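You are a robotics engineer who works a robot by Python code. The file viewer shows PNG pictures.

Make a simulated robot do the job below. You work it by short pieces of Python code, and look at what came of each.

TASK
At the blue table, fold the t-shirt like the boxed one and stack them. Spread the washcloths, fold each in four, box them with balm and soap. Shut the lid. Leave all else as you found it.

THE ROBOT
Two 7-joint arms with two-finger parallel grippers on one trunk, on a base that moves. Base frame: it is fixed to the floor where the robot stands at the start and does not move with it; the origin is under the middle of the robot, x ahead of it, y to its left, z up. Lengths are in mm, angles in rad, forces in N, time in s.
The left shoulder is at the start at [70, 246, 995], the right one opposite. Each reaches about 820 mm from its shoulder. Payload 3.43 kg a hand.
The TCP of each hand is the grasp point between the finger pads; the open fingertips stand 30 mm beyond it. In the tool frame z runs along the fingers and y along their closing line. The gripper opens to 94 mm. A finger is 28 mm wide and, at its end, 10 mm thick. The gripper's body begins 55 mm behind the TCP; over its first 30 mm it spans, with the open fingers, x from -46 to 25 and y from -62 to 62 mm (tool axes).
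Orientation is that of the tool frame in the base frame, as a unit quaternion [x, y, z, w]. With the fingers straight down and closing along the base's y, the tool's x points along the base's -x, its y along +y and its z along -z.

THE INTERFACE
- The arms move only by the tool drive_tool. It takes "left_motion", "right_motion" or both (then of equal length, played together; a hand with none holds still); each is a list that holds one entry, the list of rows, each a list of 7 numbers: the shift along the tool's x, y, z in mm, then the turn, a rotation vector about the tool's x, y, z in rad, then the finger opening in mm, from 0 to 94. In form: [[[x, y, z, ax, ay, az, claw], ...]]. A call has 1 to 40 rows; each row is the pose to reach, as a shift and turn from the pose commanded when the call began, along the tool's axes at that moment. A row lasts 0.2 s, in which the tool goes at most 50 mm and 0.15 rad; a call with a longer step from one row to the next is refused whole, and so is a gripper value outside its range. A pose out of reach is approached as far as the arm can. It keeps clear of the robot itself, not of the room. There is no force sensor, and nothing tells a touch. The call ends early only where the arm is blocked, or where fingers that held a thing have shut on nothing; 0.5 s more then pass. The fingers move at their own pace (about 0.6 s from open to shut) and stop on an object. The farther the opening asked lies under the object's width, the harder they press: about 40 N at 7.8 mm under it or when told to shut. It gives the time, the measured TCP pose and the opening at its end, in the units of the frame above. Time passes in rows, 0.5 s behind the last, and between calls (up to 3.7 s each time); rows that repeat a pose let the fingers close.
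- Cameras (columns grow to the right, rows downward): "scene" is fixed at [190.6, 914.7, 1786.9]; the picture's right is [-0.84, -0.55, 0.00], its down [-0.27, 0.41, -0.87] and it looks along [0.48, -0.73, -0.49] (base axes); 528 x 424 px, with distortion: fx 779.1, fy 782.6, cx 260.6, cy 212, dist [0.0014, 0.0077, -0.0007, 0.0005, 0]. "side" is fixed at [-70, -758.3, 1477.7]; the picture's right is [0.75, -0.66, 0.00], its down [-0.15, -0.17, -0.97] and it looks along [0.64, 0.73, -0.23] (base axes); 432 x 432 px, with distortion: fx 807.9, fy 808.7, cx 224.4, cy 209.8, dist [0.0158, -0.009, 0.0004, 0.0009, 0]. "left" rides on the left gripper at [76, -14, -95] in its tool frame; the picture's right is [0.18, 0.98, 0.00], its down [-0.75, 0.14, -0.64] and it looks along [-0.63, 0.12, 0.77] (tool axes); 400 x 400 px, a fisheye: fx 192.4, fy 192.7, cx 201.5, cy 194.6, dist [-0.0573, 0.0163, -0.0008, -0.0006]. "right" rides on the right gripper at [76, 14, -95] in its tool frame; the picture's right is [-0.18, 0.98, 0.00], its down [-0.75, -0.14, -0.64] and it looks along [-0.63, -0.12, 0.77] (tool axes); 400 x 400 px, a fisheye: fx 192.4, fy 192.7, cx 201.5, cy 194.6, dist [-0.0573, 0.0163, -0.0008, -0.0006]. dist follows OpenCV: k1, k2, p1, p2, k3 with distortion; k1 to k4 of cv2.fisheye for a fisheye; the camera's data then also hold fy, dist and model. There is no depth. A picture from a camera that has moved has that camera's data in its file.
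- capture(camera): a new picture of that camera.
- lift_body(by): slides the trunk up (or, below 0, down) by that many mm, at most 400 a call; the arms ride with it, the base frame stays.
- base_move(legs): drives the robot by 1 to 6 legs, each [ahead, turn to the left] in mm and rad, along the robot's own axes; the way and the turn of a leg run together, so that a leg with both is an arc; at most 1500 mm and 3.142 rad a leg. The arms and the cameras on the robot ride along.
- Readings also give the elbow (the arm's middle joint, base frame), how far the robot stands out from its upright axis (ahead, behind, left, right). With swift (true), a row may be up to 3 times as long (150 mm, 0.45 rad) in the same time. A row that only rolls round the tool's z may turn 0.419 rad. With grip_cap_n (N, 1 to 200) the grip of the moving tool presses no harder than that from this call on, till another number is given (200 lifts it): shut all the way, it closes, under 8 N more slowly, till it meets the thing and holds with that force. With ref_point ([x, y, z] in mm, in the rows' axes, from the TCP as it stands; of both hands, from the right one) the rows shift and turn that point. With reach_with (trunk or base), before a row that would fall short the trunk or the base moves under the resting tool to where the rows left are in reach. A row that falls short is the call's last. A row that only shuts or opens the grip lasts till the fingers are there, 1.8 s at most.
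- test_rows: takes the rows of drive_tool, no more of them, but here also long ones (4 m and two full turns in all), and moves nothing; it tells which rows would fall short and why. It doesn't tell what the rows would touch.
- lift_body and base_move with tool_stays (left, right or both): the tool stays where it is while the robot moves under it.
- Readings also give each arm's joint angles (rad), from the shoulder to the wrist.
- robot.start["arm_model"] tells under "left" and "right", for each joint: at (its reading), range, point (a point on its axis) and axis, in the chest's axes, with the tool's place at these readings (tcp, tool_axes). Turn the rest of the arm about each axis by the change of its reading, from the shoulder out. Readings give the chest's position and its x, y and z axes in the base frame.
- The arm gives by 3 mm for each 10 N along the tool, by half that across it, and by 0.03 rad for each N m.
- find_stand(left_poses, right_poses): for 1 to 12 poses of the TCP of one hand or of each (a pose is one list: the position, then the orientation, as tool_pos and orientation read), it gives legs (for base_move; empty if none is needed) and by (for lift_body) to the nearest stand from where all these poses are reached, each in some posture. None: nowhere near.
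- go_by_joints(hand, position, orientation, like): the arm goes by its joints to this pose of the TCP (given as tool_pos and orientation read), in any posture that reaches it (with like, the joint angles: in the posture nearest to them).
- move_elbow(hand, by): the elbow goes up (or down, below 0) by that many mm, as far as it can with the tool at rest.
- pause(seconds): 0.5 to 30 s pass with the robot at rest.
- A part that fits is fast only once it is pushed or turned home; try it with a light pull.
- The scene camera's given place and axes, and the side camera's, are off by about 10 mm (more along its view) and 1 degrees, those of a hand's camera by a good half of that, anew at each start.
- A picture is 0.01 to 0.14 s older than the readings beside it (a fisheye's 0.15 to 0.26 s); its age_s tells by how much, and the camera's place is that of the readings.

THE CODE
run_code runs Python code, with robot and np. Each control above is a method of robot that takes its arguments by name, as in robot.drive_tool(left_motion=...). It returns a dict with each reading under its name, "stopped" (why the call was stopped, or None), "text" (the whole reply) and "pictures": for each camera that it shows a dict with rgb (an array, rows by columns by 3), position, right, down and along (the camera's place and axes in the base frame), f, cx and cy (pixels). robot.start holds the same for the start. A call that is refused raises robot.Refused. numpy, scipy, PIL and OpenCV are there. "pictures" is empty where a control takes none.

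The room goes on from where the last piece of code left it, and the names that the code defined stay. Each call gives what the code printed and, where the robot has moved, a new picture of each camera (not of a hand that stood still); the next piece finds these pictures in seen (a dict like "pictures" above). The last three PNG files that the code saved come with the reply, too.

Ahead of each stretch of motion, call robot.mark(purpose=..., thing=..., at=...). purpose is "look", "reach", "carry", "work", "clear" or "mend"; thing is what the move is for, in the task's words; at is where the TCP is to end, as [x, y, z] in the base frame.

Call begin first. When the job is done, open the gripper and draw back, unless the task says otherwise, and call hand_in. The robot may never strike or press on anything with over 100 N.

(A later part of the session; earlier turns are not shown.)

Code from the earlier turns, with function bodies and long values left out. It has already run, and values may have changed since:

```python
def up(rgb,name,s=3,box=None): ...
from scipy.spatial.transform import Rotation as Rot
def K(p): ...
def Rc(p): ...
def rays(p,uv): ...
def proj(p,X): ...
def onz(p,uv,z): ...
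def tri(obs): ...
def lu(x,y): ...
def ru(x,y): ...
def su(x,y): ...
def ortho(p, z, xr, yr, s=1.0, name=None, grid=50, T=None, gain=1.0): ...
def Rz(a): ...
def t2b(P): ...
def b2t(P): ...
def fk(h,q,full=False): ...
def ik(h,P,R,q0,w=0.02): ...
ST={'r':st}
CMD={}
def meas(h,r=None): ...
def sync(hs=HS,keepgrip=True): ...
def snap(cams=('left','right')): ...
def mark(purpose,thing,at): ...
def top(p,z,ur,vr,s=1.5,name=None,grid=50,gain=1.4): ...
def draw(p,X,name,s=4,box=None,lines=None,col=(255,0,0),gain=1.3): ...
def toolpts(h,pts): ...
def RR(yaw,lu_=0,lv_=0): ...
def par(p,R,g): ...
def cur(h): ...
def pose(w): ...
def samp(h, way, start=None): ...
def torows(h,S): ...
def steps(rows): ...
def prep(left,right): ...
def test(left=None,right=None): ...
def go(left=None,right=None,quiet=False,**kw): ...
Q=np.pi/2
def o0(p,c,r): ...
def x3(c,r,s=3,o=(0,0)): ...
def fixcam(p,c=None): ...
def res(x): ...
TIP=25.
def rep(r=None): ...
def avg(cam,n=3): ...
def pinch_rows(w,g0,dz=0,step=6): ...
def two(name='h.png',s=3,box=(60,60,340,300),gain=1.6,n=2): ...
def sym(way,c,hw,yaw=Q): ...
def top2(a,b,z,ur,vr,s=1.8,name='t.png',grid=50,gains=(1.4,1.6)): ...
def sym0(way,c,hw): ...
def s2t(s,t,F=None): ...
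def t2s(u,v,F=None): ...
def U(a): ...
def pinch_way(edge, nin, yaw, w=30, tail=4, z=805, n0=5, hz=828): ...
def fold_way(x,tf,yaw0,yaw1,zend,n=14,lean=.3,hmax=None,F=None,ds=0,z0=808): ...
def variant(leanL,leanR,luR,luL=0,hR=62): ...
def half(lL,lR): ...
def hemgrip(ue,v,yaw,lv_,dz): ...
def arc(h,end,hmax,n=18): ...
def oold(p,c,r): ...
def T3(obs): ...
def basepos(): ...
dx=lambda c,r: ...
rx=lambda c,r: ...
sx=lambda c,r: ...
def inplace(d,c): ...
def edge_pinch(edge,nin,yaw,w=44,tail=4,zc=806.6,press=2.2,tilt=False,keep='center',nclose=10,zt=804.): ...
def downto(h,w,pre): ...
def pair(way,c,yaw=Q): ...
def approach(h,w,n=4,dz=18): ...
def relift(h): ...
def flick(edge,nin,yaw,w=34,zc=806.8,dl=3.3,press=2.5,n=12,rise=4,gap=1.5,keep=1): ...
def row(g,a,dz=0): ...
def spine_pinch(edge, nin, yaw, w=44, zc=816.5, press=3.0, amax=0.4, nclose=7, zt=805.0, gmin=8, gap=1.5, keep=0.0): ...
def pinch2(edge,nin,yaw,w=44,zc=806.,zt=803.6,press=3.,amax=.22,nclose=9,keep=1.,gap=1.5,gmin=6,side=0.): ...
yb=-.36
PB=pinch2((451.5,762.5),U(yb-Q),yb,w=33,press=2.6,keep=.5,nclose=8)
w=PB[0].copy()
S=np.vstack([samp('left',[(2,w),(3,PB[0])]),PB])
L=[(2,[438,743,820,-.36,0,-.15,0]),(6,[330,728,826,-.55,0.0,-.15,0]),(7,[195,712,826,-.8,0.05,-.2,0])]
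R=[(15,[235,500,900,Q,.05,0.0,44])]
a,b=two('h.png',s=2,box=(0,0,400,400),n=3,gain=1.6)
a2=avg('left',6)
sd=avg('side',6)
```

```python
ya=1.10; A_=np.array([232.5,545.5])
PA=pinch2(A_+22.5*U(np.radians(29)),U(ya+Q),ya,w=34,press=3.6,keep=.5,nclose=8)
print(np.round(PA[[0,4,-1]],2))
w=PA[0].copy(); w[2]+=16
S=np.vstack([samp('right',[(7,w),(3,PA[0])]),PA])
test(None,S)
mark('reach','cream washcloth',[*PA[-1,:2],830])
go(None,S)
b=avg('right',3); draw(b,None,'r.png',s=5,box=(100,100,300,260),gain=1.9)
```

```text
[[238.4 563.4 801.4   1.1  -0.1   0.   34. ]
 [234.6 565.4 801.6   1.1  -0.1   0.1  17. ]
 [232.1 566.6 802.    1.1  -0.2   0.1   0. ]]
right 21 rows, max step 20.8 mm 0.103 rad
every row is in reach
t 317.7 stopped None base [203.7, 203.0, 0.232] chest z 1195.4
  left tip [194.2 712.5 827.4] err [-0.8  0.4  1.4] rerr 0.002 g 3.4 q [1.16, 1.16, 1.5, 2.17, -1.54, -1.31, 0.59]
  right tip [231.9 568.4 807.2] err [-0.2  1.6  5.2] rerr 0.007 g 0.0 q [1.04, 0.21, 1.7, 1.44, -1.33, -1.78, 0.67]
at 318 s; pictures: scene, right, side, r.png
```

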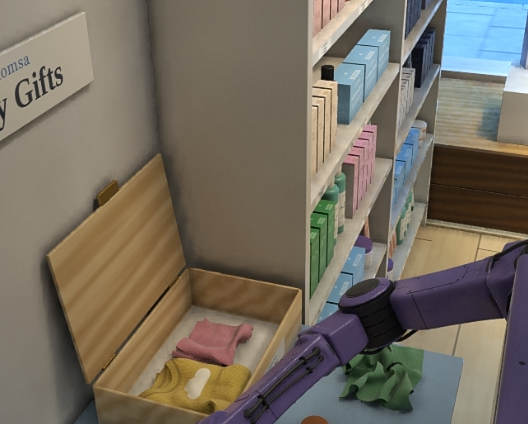

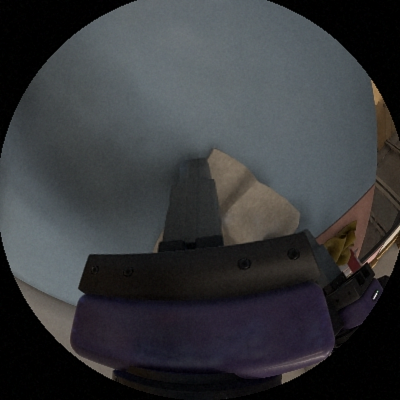

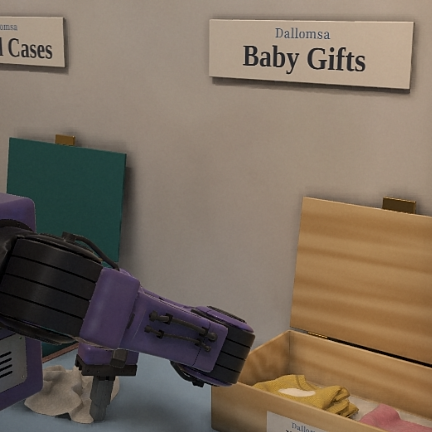

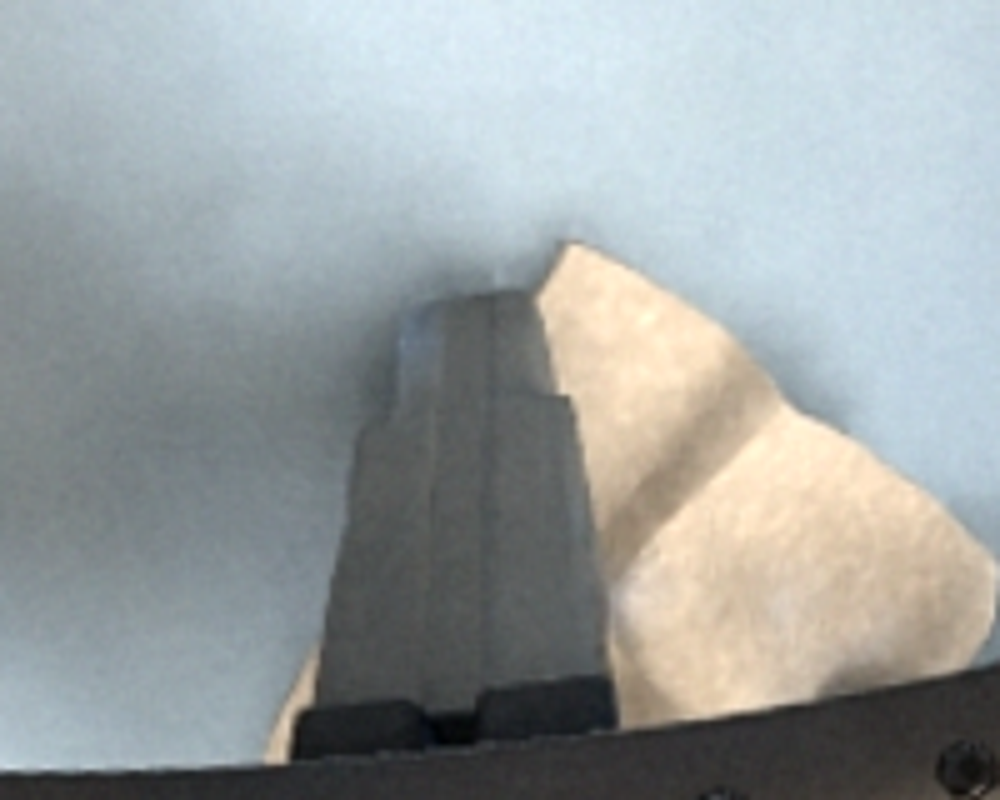

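```python
mark('mend','cream washcloth',[228,572,860])
go(None,[(2,[232,566,818,1.1,-.15,.05,10]),(4,[228,572,842,0.95,0,0,46])])
a,b=avg('left',4),avg('right',4)
draw(b,None,'r.png',s=5,box=(110,90,330,260),gain=1.7)
top2(a,b,806,(150,350),(520,720),s=3.3,name='t.png')
```

```text
t 319.4 stopped None base [203.7, 203.0, 0.232] chest z 1194.8
  left tip [194.7 712.7 827.1] err [-0.2  0.7  1.1] rerr 0.003 g 3.4 q [1.16, 1.16, 1.5, 2.17, -1.53, -1.31, 0.59]
  right tip [227.2 572.4 844. ] err [-0.7  0.4  2. ] rerr 0.007 g 46.0 q [1.17, 0.2, 1.61, 1.6, -1.37, -1.87, 1.06]
at 319 s; pictures: scene, right, side, r.png, t.png
```

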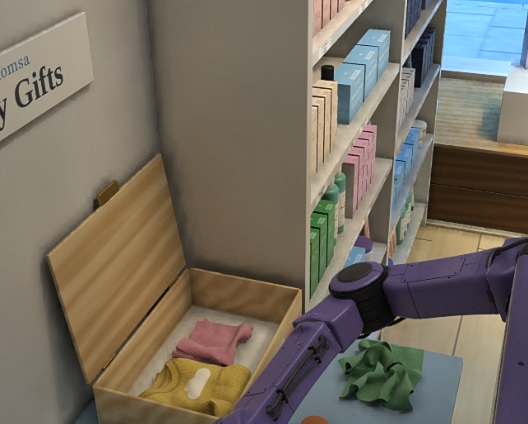

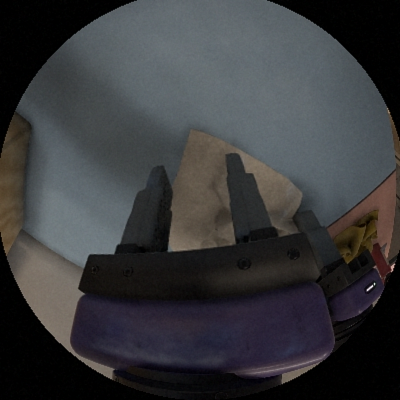

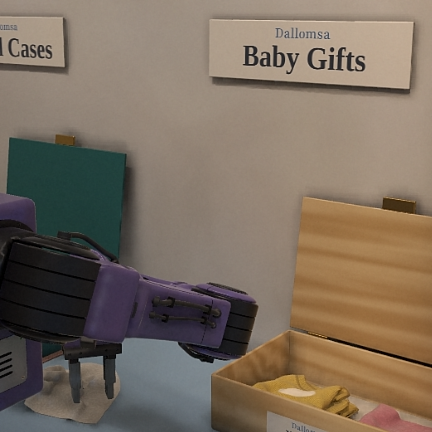

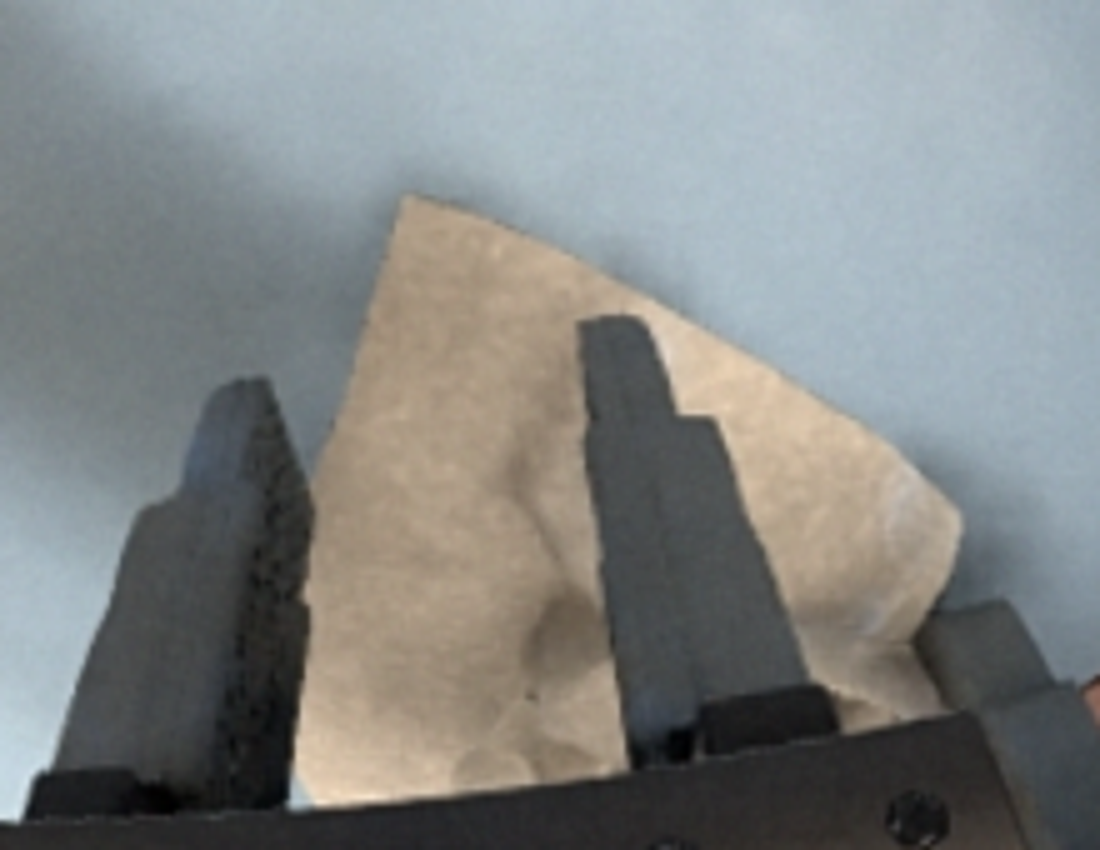

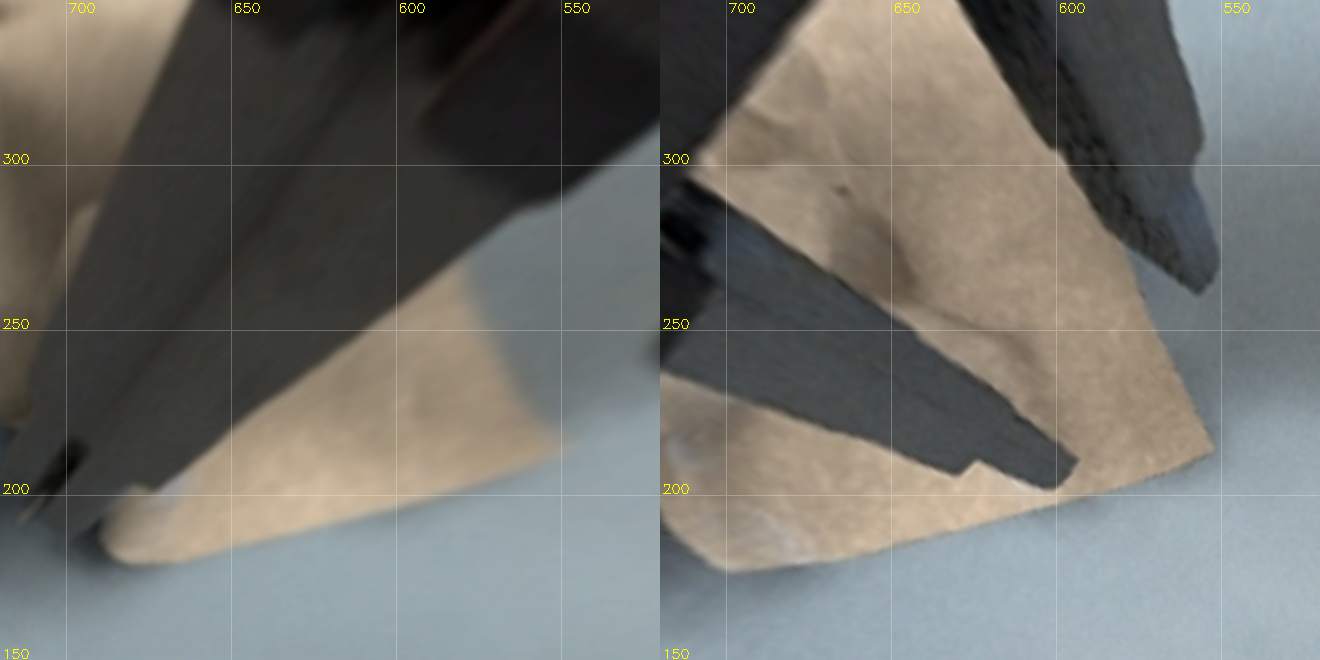

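```python
def terr(h):
    p,R,g=meas(h,ST['r']); Rc=CMD[h][1]
    rv=Rot.from_matrix(Rc.T@R).as_rotvec(); tip=b2t(p+TIP*R[:,2])
    return np.round(np.r_[tip[2],tip[2]-cur(h)[2],rv*1000],1)
an=np.radians(17)
eA=np.array([213,552])+16*U(np.radians(107))
PA=pinch2(eA,U(an),Q+an,w=44,zc=806.,zt=804.2,press=3.8,amax=.15,keep=.4,nclose=10,gap=2.)
print(np.round(PA[[0,4,-1]],3))
w=PA[0].copy(); w[2]+=9
go(None,[(9,w)],quiet=True); print(terr('right'))
go(None,[(2,PA[0])],quiet=True); print(terr('right'))
b=avg('right',3); draw(b,None,'r.png',s=5,box=(110,90,330,260),gain=1.7)
```

```text
[[227.4 573.1 801.4   1.9   0.    0.   44. ]
 [230.8 574.2 801.5   1.9   0.1   0.   26.4]
 [234.7 575.4 802.    1.9   0.1   0.    0. ]]
Traceback (most recent call last):
  File "code123", line 10, in <module>
    go(None,[(9,w)],quiet=True); print(terr('right'))
    ~~^^^^^^^^^^^^^^^^^^^^^^^^^
  File "code8", line 40, in go
    assert a<=50*m and b<=0.15*m,(h,a,b)
           ^^^^^^^^^^^^^^^^^^^^^
AssertionError: ('right', np.float64(5.253646322412557), np.float64(0.15240476712437737))
at 319 s; pictures: none, as the robot has not moved
```

```python
go(None,[(10,w)],quiet=True); print(terr('right'))
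go(None,[(2,PA[0])],quiet=True); print(terr('right'))
b=avg('right',3); draw(b,None,'r.png',s=5,box=(110,90,330,260),gain=1.7)
```

```text
[812.    1.6  -4.8  -2.    3.1]
[805.8   4.4  -8.2   0.    3.1]
at 323 s; pictures: scene, right, side, r.png
```

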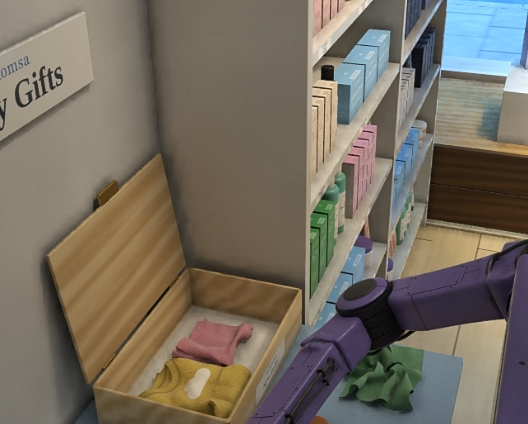

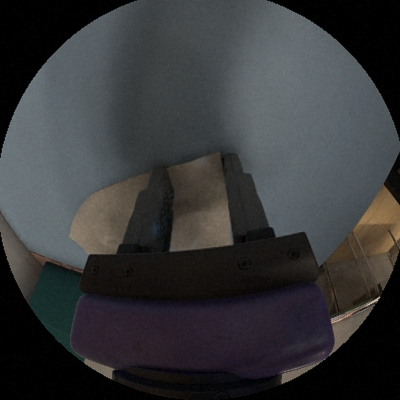

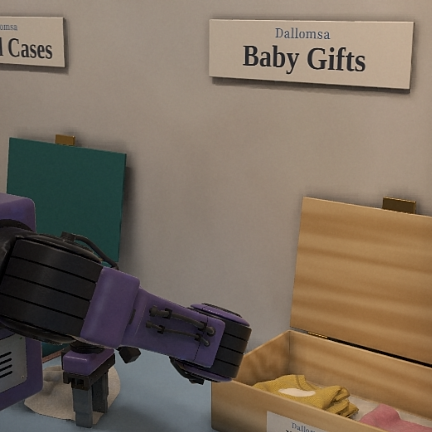

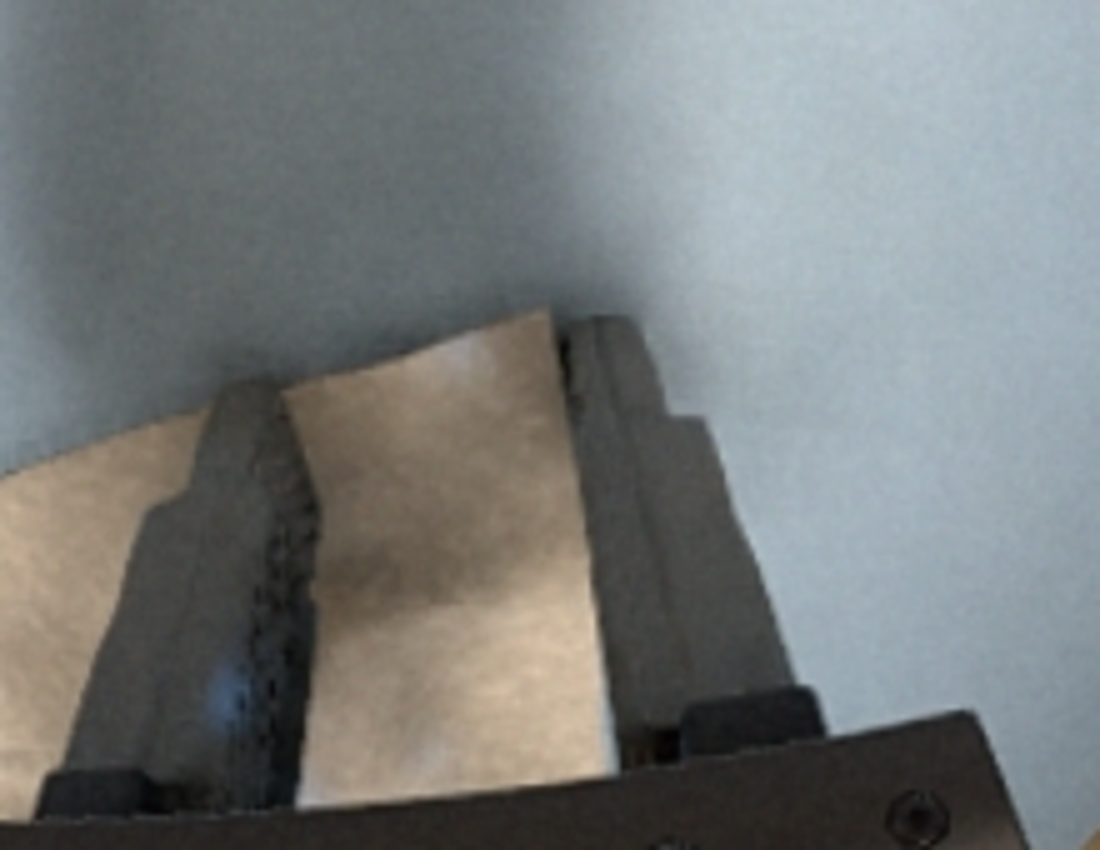

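```python
def pinch3(edge,nin,yaw,w=44,zc=806.3,dz=1.25,press=4.2,amax=.3,nclose=10,keep=.4,gap=2.,gmin=6):
    edge=np.array(edge,float); nin=np.array(nin,float); nin/=np.linalg.norm(nin); rows=[]
    for k in range(0,nclose+3):
        f=min(k/nclose,1); g=w*(1-f); gg=max(g,gmin)
        a=min(np.arcsin(min(dz/(gg+8),.9)),amax)
        c=edge+nin*(-gap+w/2+keep*(w-gg)/2)
        rows.append([*c,zc-np.sin(a)*gg/2-press+.02*k,yaw,*(a*nin),g])
    return np.array(rows)
PA=pinch3(eA,U(an),Q+an)
go(None,PA); print(terr('right'))
b=avg('right',3); draw(b,None,'r.png',s=5,box=(110,90,330,260),gain=1.7)
```

```text
t 330.7 stopped None base [203.7, 203.0, 0.232] chest z 1195.0
  left tip [194.3 712.8 827.3] err [-0.8  0.7  1.3] rerr 0.002 g 3.4 q [1.16, 1.16, 1.5, 2.17, -1.53, -1.31, 0.59]
  right tip [232.9 577.  806.1] err [-1.6  1.6  4. ] rerr 0.008 g 8.5 q [1.05, 0.2, 1.62, 1.58, -1.6, -1.78, 0.09]
[806.1   4.   -4.6  -5.7  -2.8]
at 331 s; pictures: scene, right, side, r.png
```

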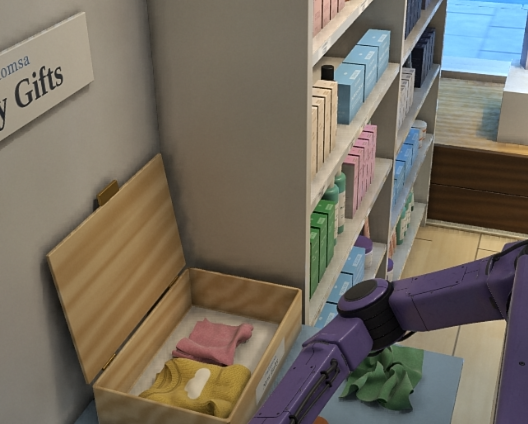

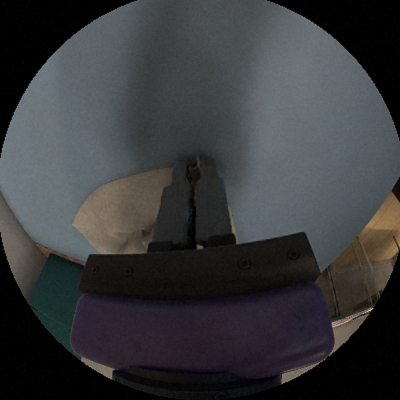

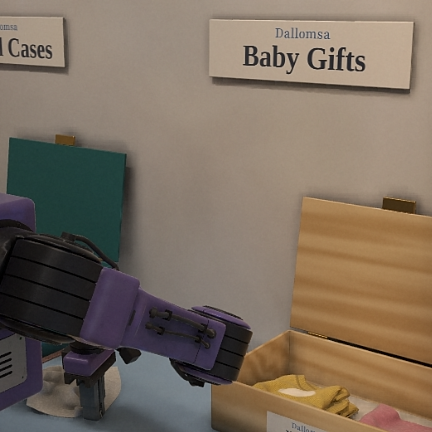

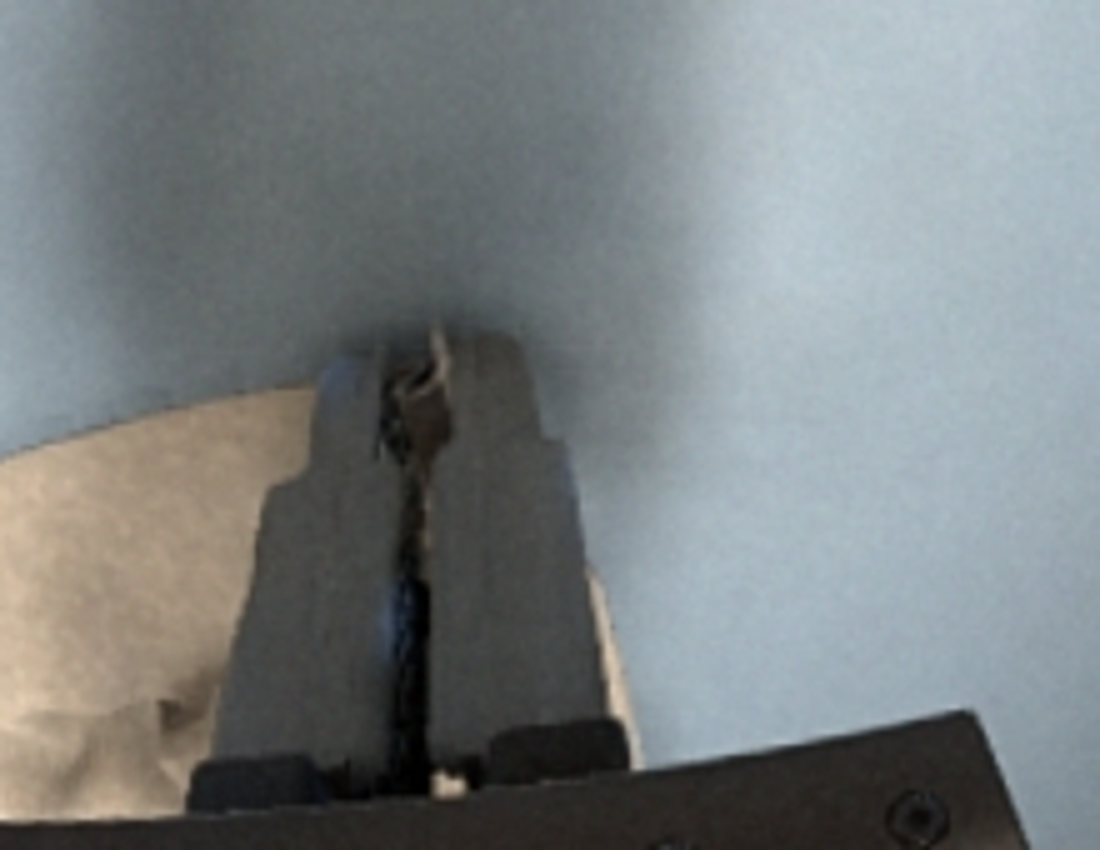

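```python
L=[(4,[215,708,865,-.8,0.05,-.12,0]),(5,[285,700,975,-.8,0.05,-.05,0]),(5,[355,699,1055,-.85,0.08,0,0])]
R=[(4,[240,560,860,Q+.2,0.08,0,0]),(5,[292,515,975,Q+.05,0.08,0,0]),(5,[355,499,1055,Q,0.1,0,0])]
test(L,R)
mark('work','cream washcloth',[355,600,1080])
go(L,R)
a,b=two('h.png',s=2,box=(0,0,400,400),n=2,gain=1.5)
sd=avg('side',3); draw(sd,None,'d.png',s=4,box=(0,200,260,432),gain=1.5)
```

```text
left 14 rows, max step 29.5 mm 0.026 rad
right 14 rows, max step 30.1 mm 0.035 rad
every row is in reach
t 334.1 stopped None base [203.7, 203.0, 0.232] chest z 1195.2
  left tip [ 353.5  696.3 1057. ] err [-1.5 -2.5  2. ] rerr 0.006 g 3.4 q [1.68, 0.73, 1.64, 1.63, -0.86, -2.03, 0.72]
  right tip [ 354.1  502.5 1057.9] err [-0.7  3.3  2.9] rerr 0.011 g 1.9 q [1.55, 0.3, 1.82, 1.42, -0.94, -2.19, 0.31]
at 335 s; pictures: scene, right, left, side, h.png, d.png
```

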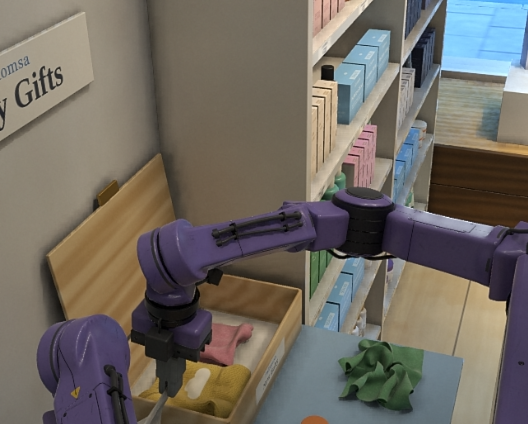

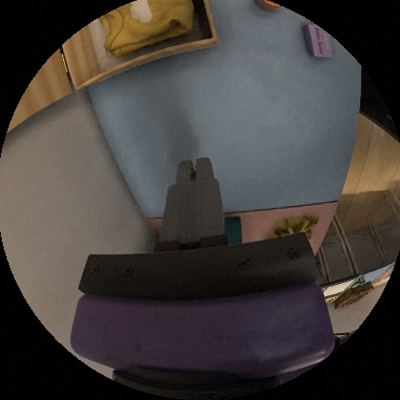

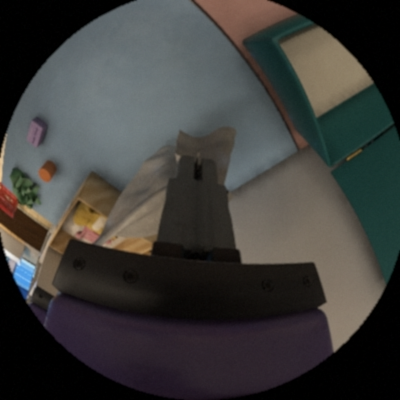

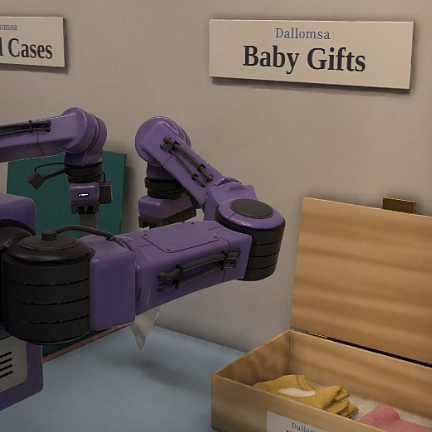

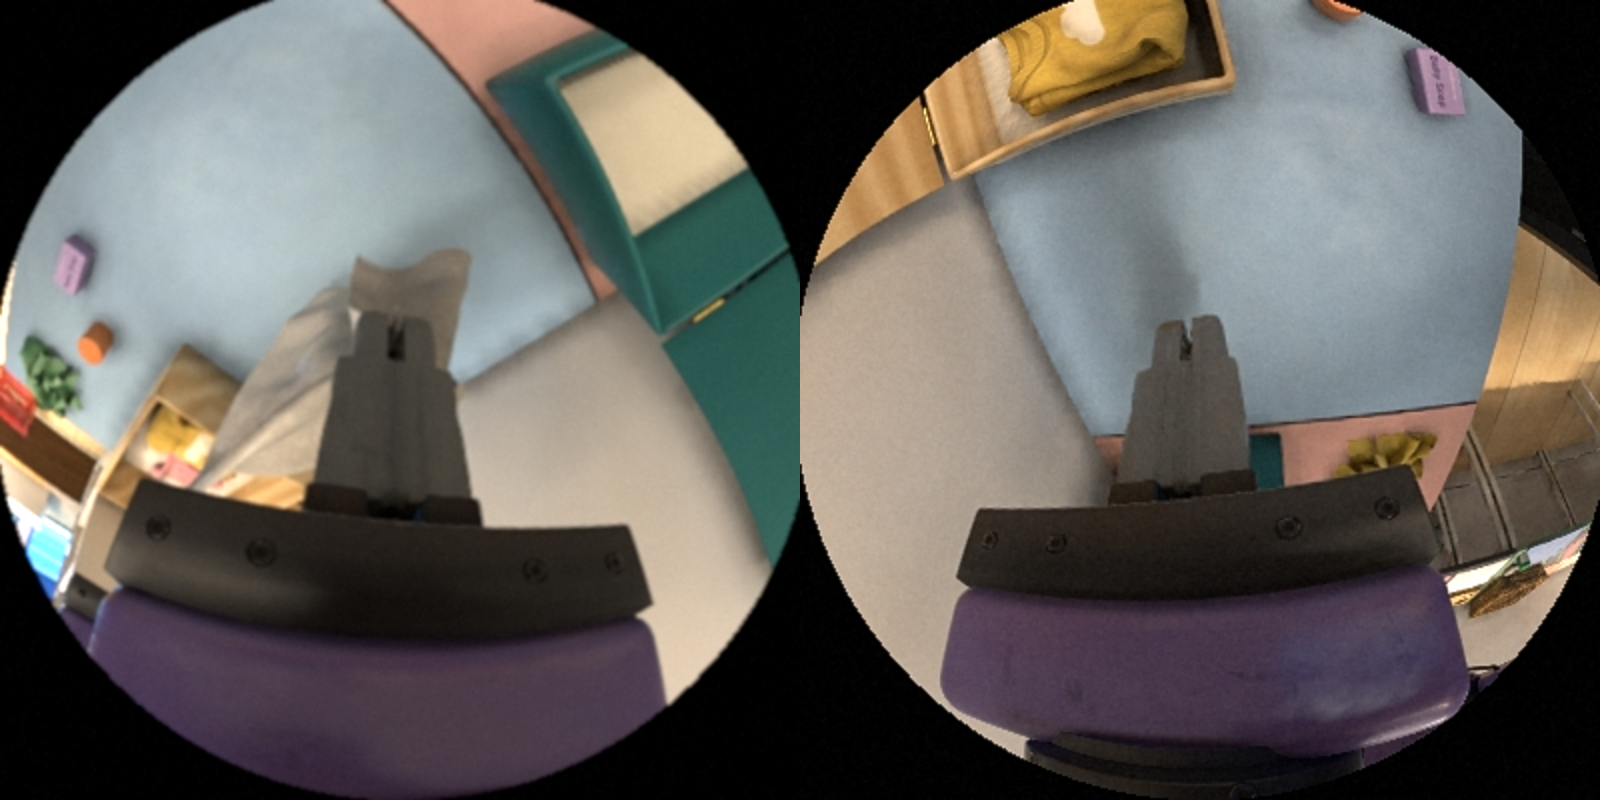

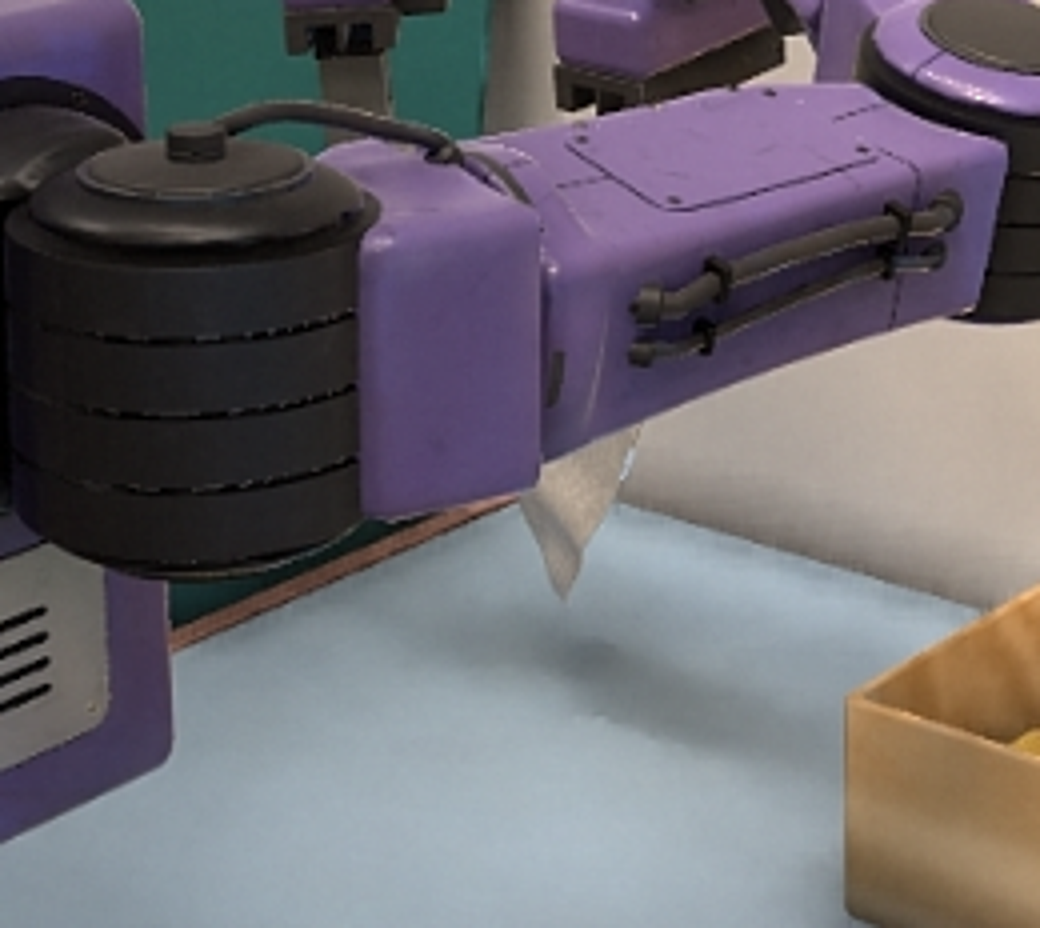

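```python
a=avg('left',6); sd=avg('side',6); sc=avg('scene',4)
draw(a,None,'l.png',s=7,box=(85,110,255,270),gain=1.8)
draw(sd,None,'d.png',s=8,box=(100,260,200,360),gain=1.6)
draw(sc,None,'s.png',s=8,box=(110,340,220,424),gain=1.3)
for z in (820,840,860,880): print(z,np.round(b2t(onz(sd,(141.3,350),z)),0),np.round(b2t(onz(a,(179,128.5),z)),0),np.round(b2t(onz(a,(234,126),z)),0))
```

```text
820 [[472. 677. 820.]] [[391. 633. 820.]] [[456. 720. 820.]]
840 [[437. 645. 840.]] [[385. 639. 840.]] [[446. 721. 840.]]
860 [[403. 613. 860.]] [[379. 646. 860.]] [[436. 723. 860.]]
880 [[368. 582. 880.]] [[373. 653. 880.]] [[427. 725. 880.]]
at 335 s; pictures: l.png, d.png, s.png
```

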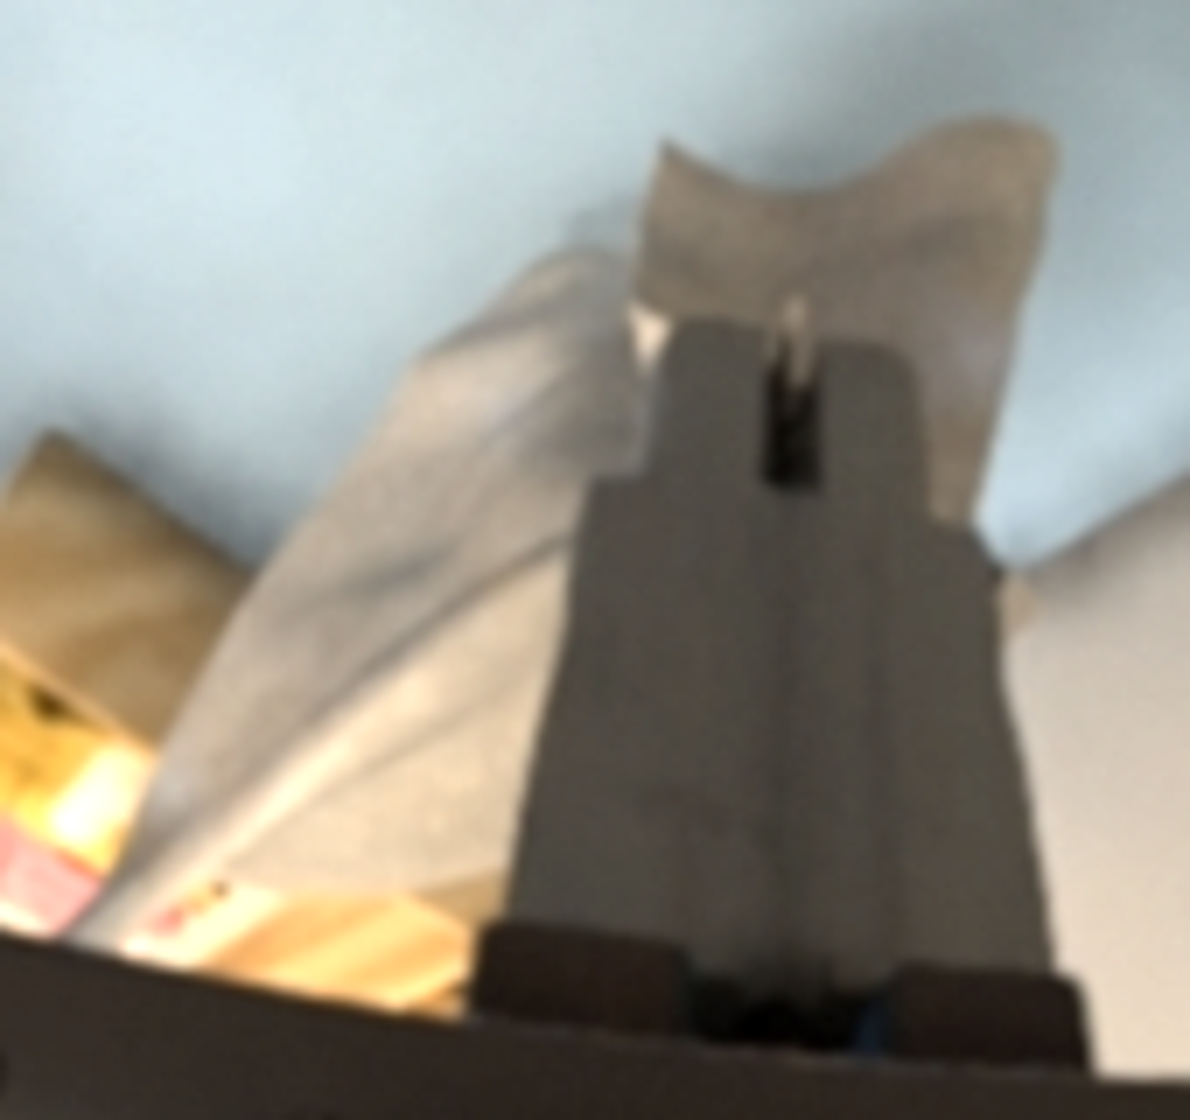

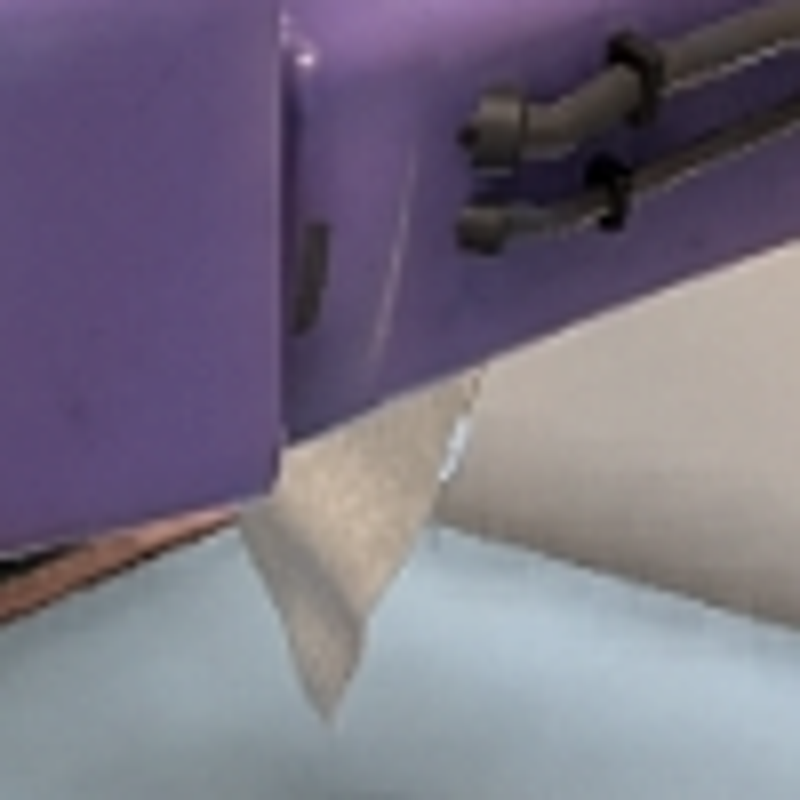

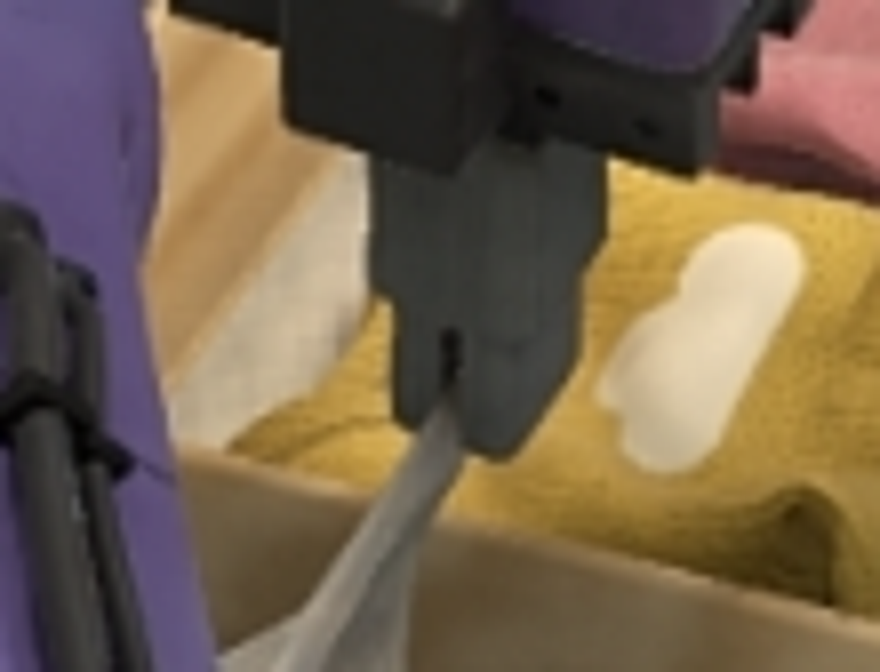

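```python
mark('mend','cream washcloth',[355,712,1080])
go([(3,[355,699.5,1055,-.85,0.08,0,0]),(5,[355,714,1055,-.85,0.08,0,0])],None,grip_cap_n=3)
a=avg('left',3); sd=avg('side',3)
draw(a,None,'l.png',s=4,box=(60,70,300,270),gain=1.8)
draw(sd,None,'d.png',s=5,box=(60,240,240,400),gain=1.6)
```

```text
t 336.5 stopped None base [203.7, 203.0, 0.232] chest z 1195.2
  left tip [ 354.4  713.8 1056.1] err [-0.7 -0.3  1.1] rerr 0.007 g 3.1 q [1.68, 0.76, 1.64, 1.64, -0.87, -2.04, 0.69]
  right tip [ 354.8  500.  1056.6] err [-0.1  1.   1.6] rerr 0.005 g 1.9 q [1.55, 0.3, 1.82, 1.42, -0.94, -2.2, 0.31]
at 338 s; pictures: scene, left, side, l.png, d.png
```

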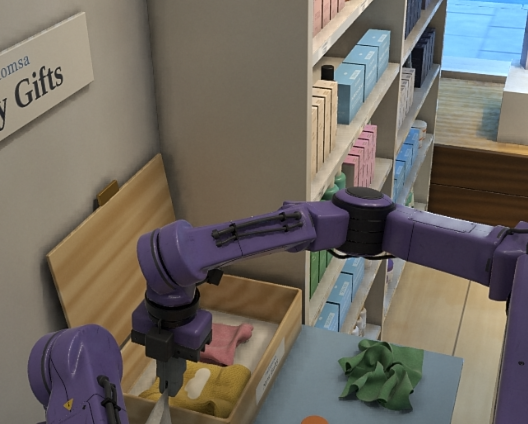

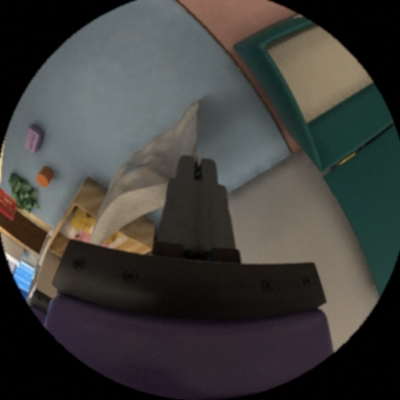

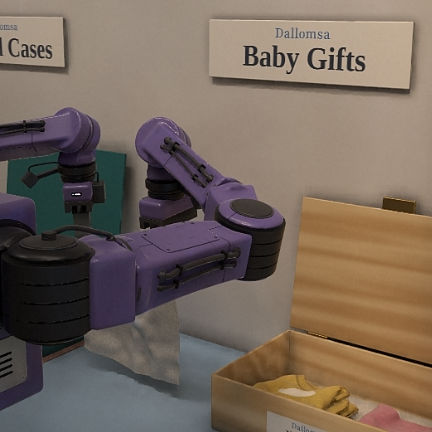

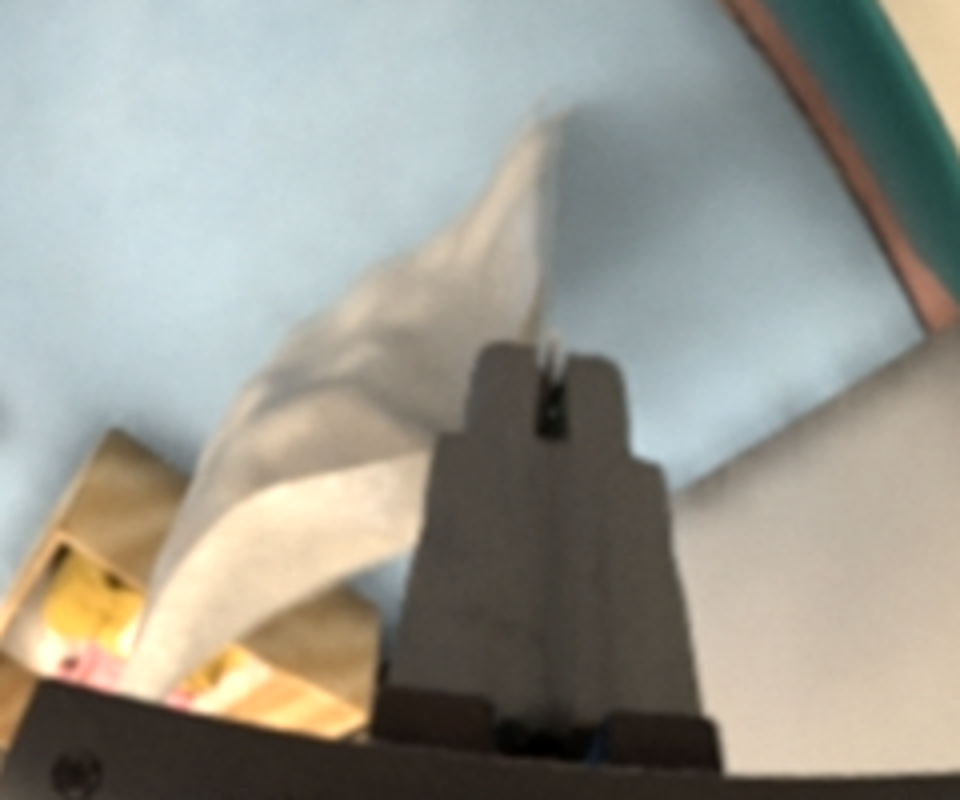

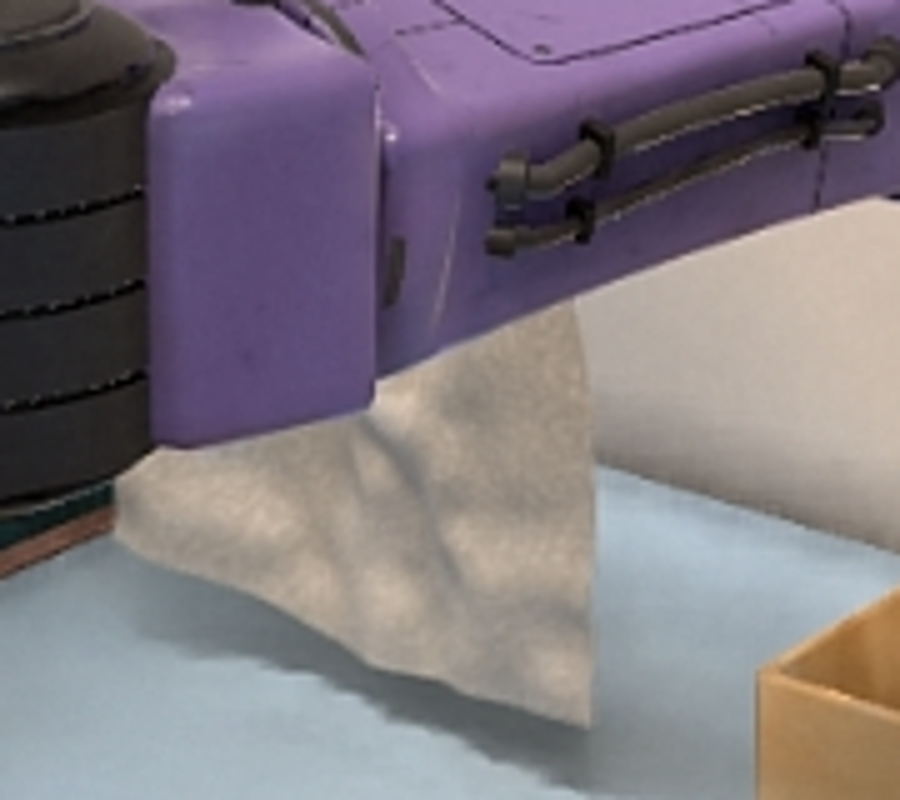

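```python
mark('work','cream washcloth',[105,585,835])
go([(4,[358,699,1052,-.85,0.08,0,0])],[(4,[358,474,1052,Q,0.1,0,0])],grip_cap_n=200)
a=avg('left',2); sd=avg('side',2)
draw(a,None,'l.png',s=4,box=(60,70,300,270),gain=1.8)
draw(sd,None,'d.png',s=5,box=(60,240,240,420),gain=1.6)
```

```text
t 339.3 stopped None base [203.7, 203.0, 0.232] chest z 1196.0
  left tip [ 357.3  699.7 1052.7] err [-0.7  0.5  0.7] rerr 0.007 g 2.5 q [1.66, 0.72, 1.65, 1.62, -0.88, -2.04, 0.72]
  right tip [ 357.6  474.7 1053. ] err [-0.2  0.6  1. ] rerr 0.006 g 1.9 q [1.52, 0.37, 1.83, 1.47, -0.95, -2.2, 0.29]
at 340 s; pictures: scene, right, left, side, l.png, d.png
```

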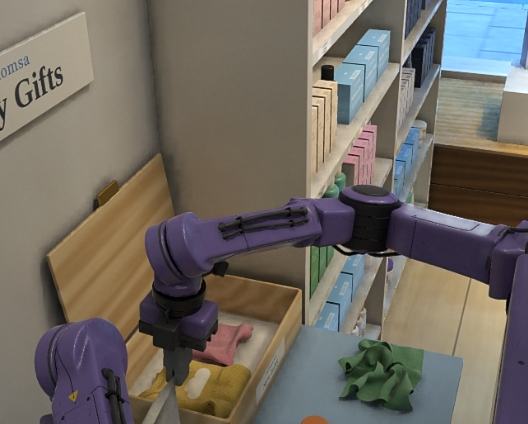

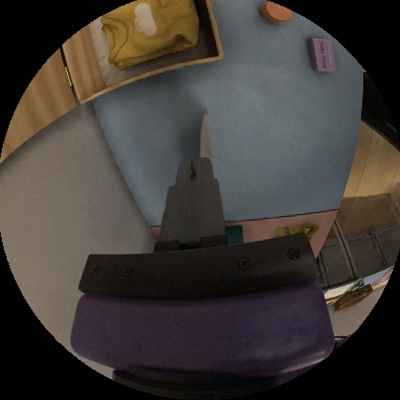

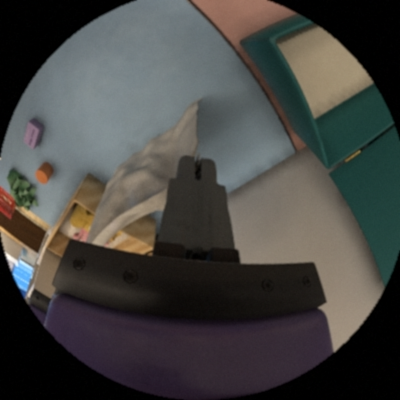

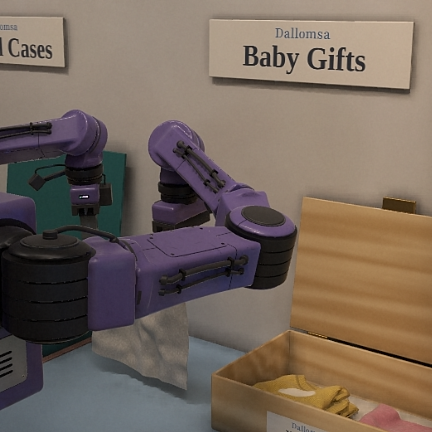

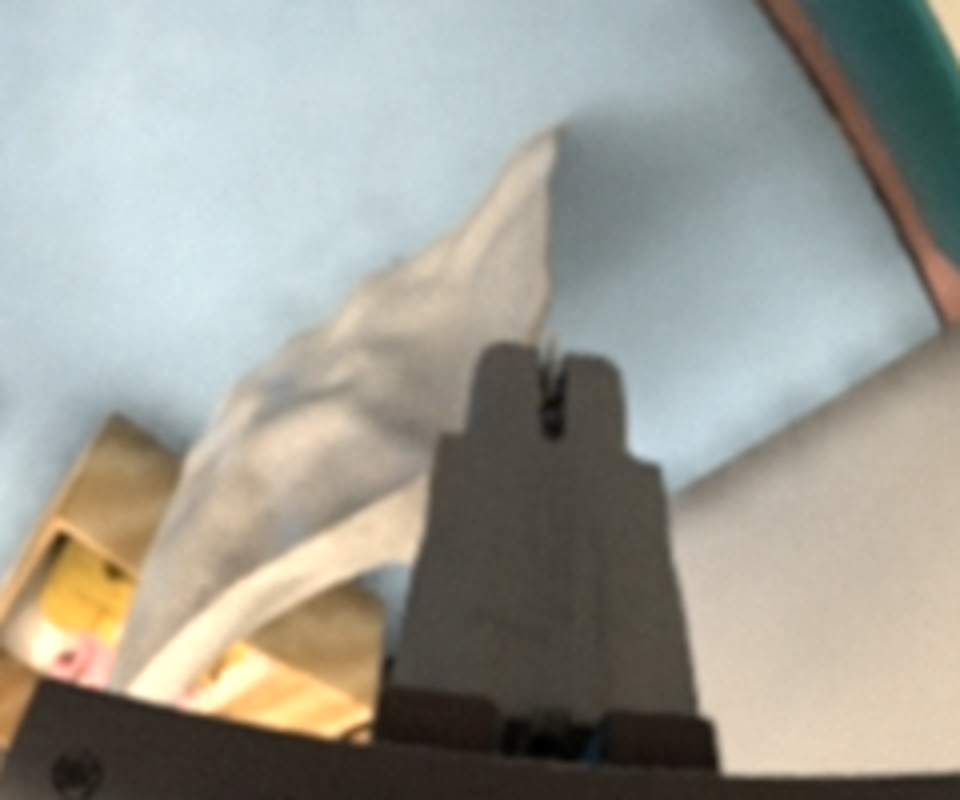

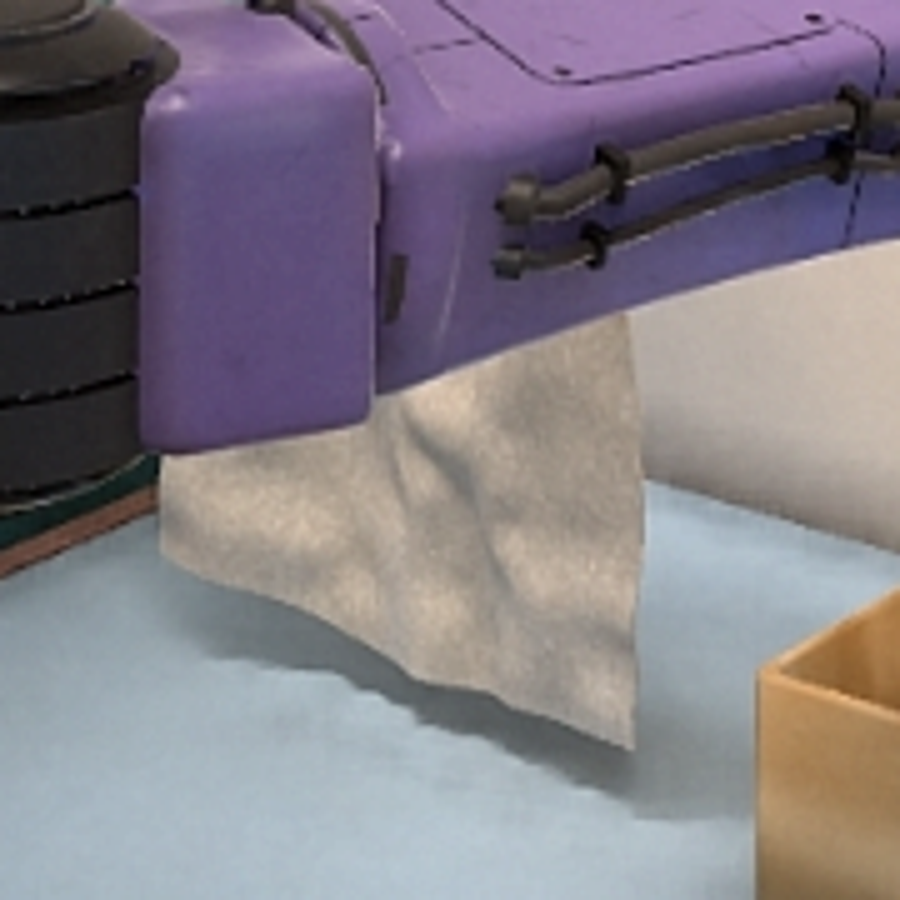

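```python
way=[(3,(345,117,1034,.11,0)),(5,(250,118.5,952,.15,0)),(4,(165,118.5,868,.2,0)),(3,(122,118.5,822,.22,0)),(2,(108,118.5,811,.22,0))]
L,R=pair(way,585)
for n,w in L: w[3]=-.9
test(L,R)
go(L,R)
a,b=two('h.png',s=2,box=(0,0,400,400),n=3,gain=1.5)
top2(a,b,806,(60,380),(430,740),s=2.2,name='t.png',gains=(1.3,1.4))
```

```text
left 17 rows, max step 32.0 mm 0.027 rad
right 17 rows, max step 32.0 mm 0.014 rad
every row is in reach
t 343.6 stopped None base [203.7, 203.0, 0.232] chest z 1194.6
  left tip [106.9 703.2 812.5] err [-1.2 -0.3  1.5] rerr 0.003 g 2.5 q [1.08, 1.15, 1.31, 2.49, -2.04, -1.56, 1.05]
  right tip [106.1 468.4 813.4] err [-1.7  1.7  2.4] rerr 0.010 g 1.9 q [0.98, 0.6, 1.43, 2.29, -1.84, -1.92, 0.79]
at 344 s; pictures: scene, right, left, side, h.png, t.png
```

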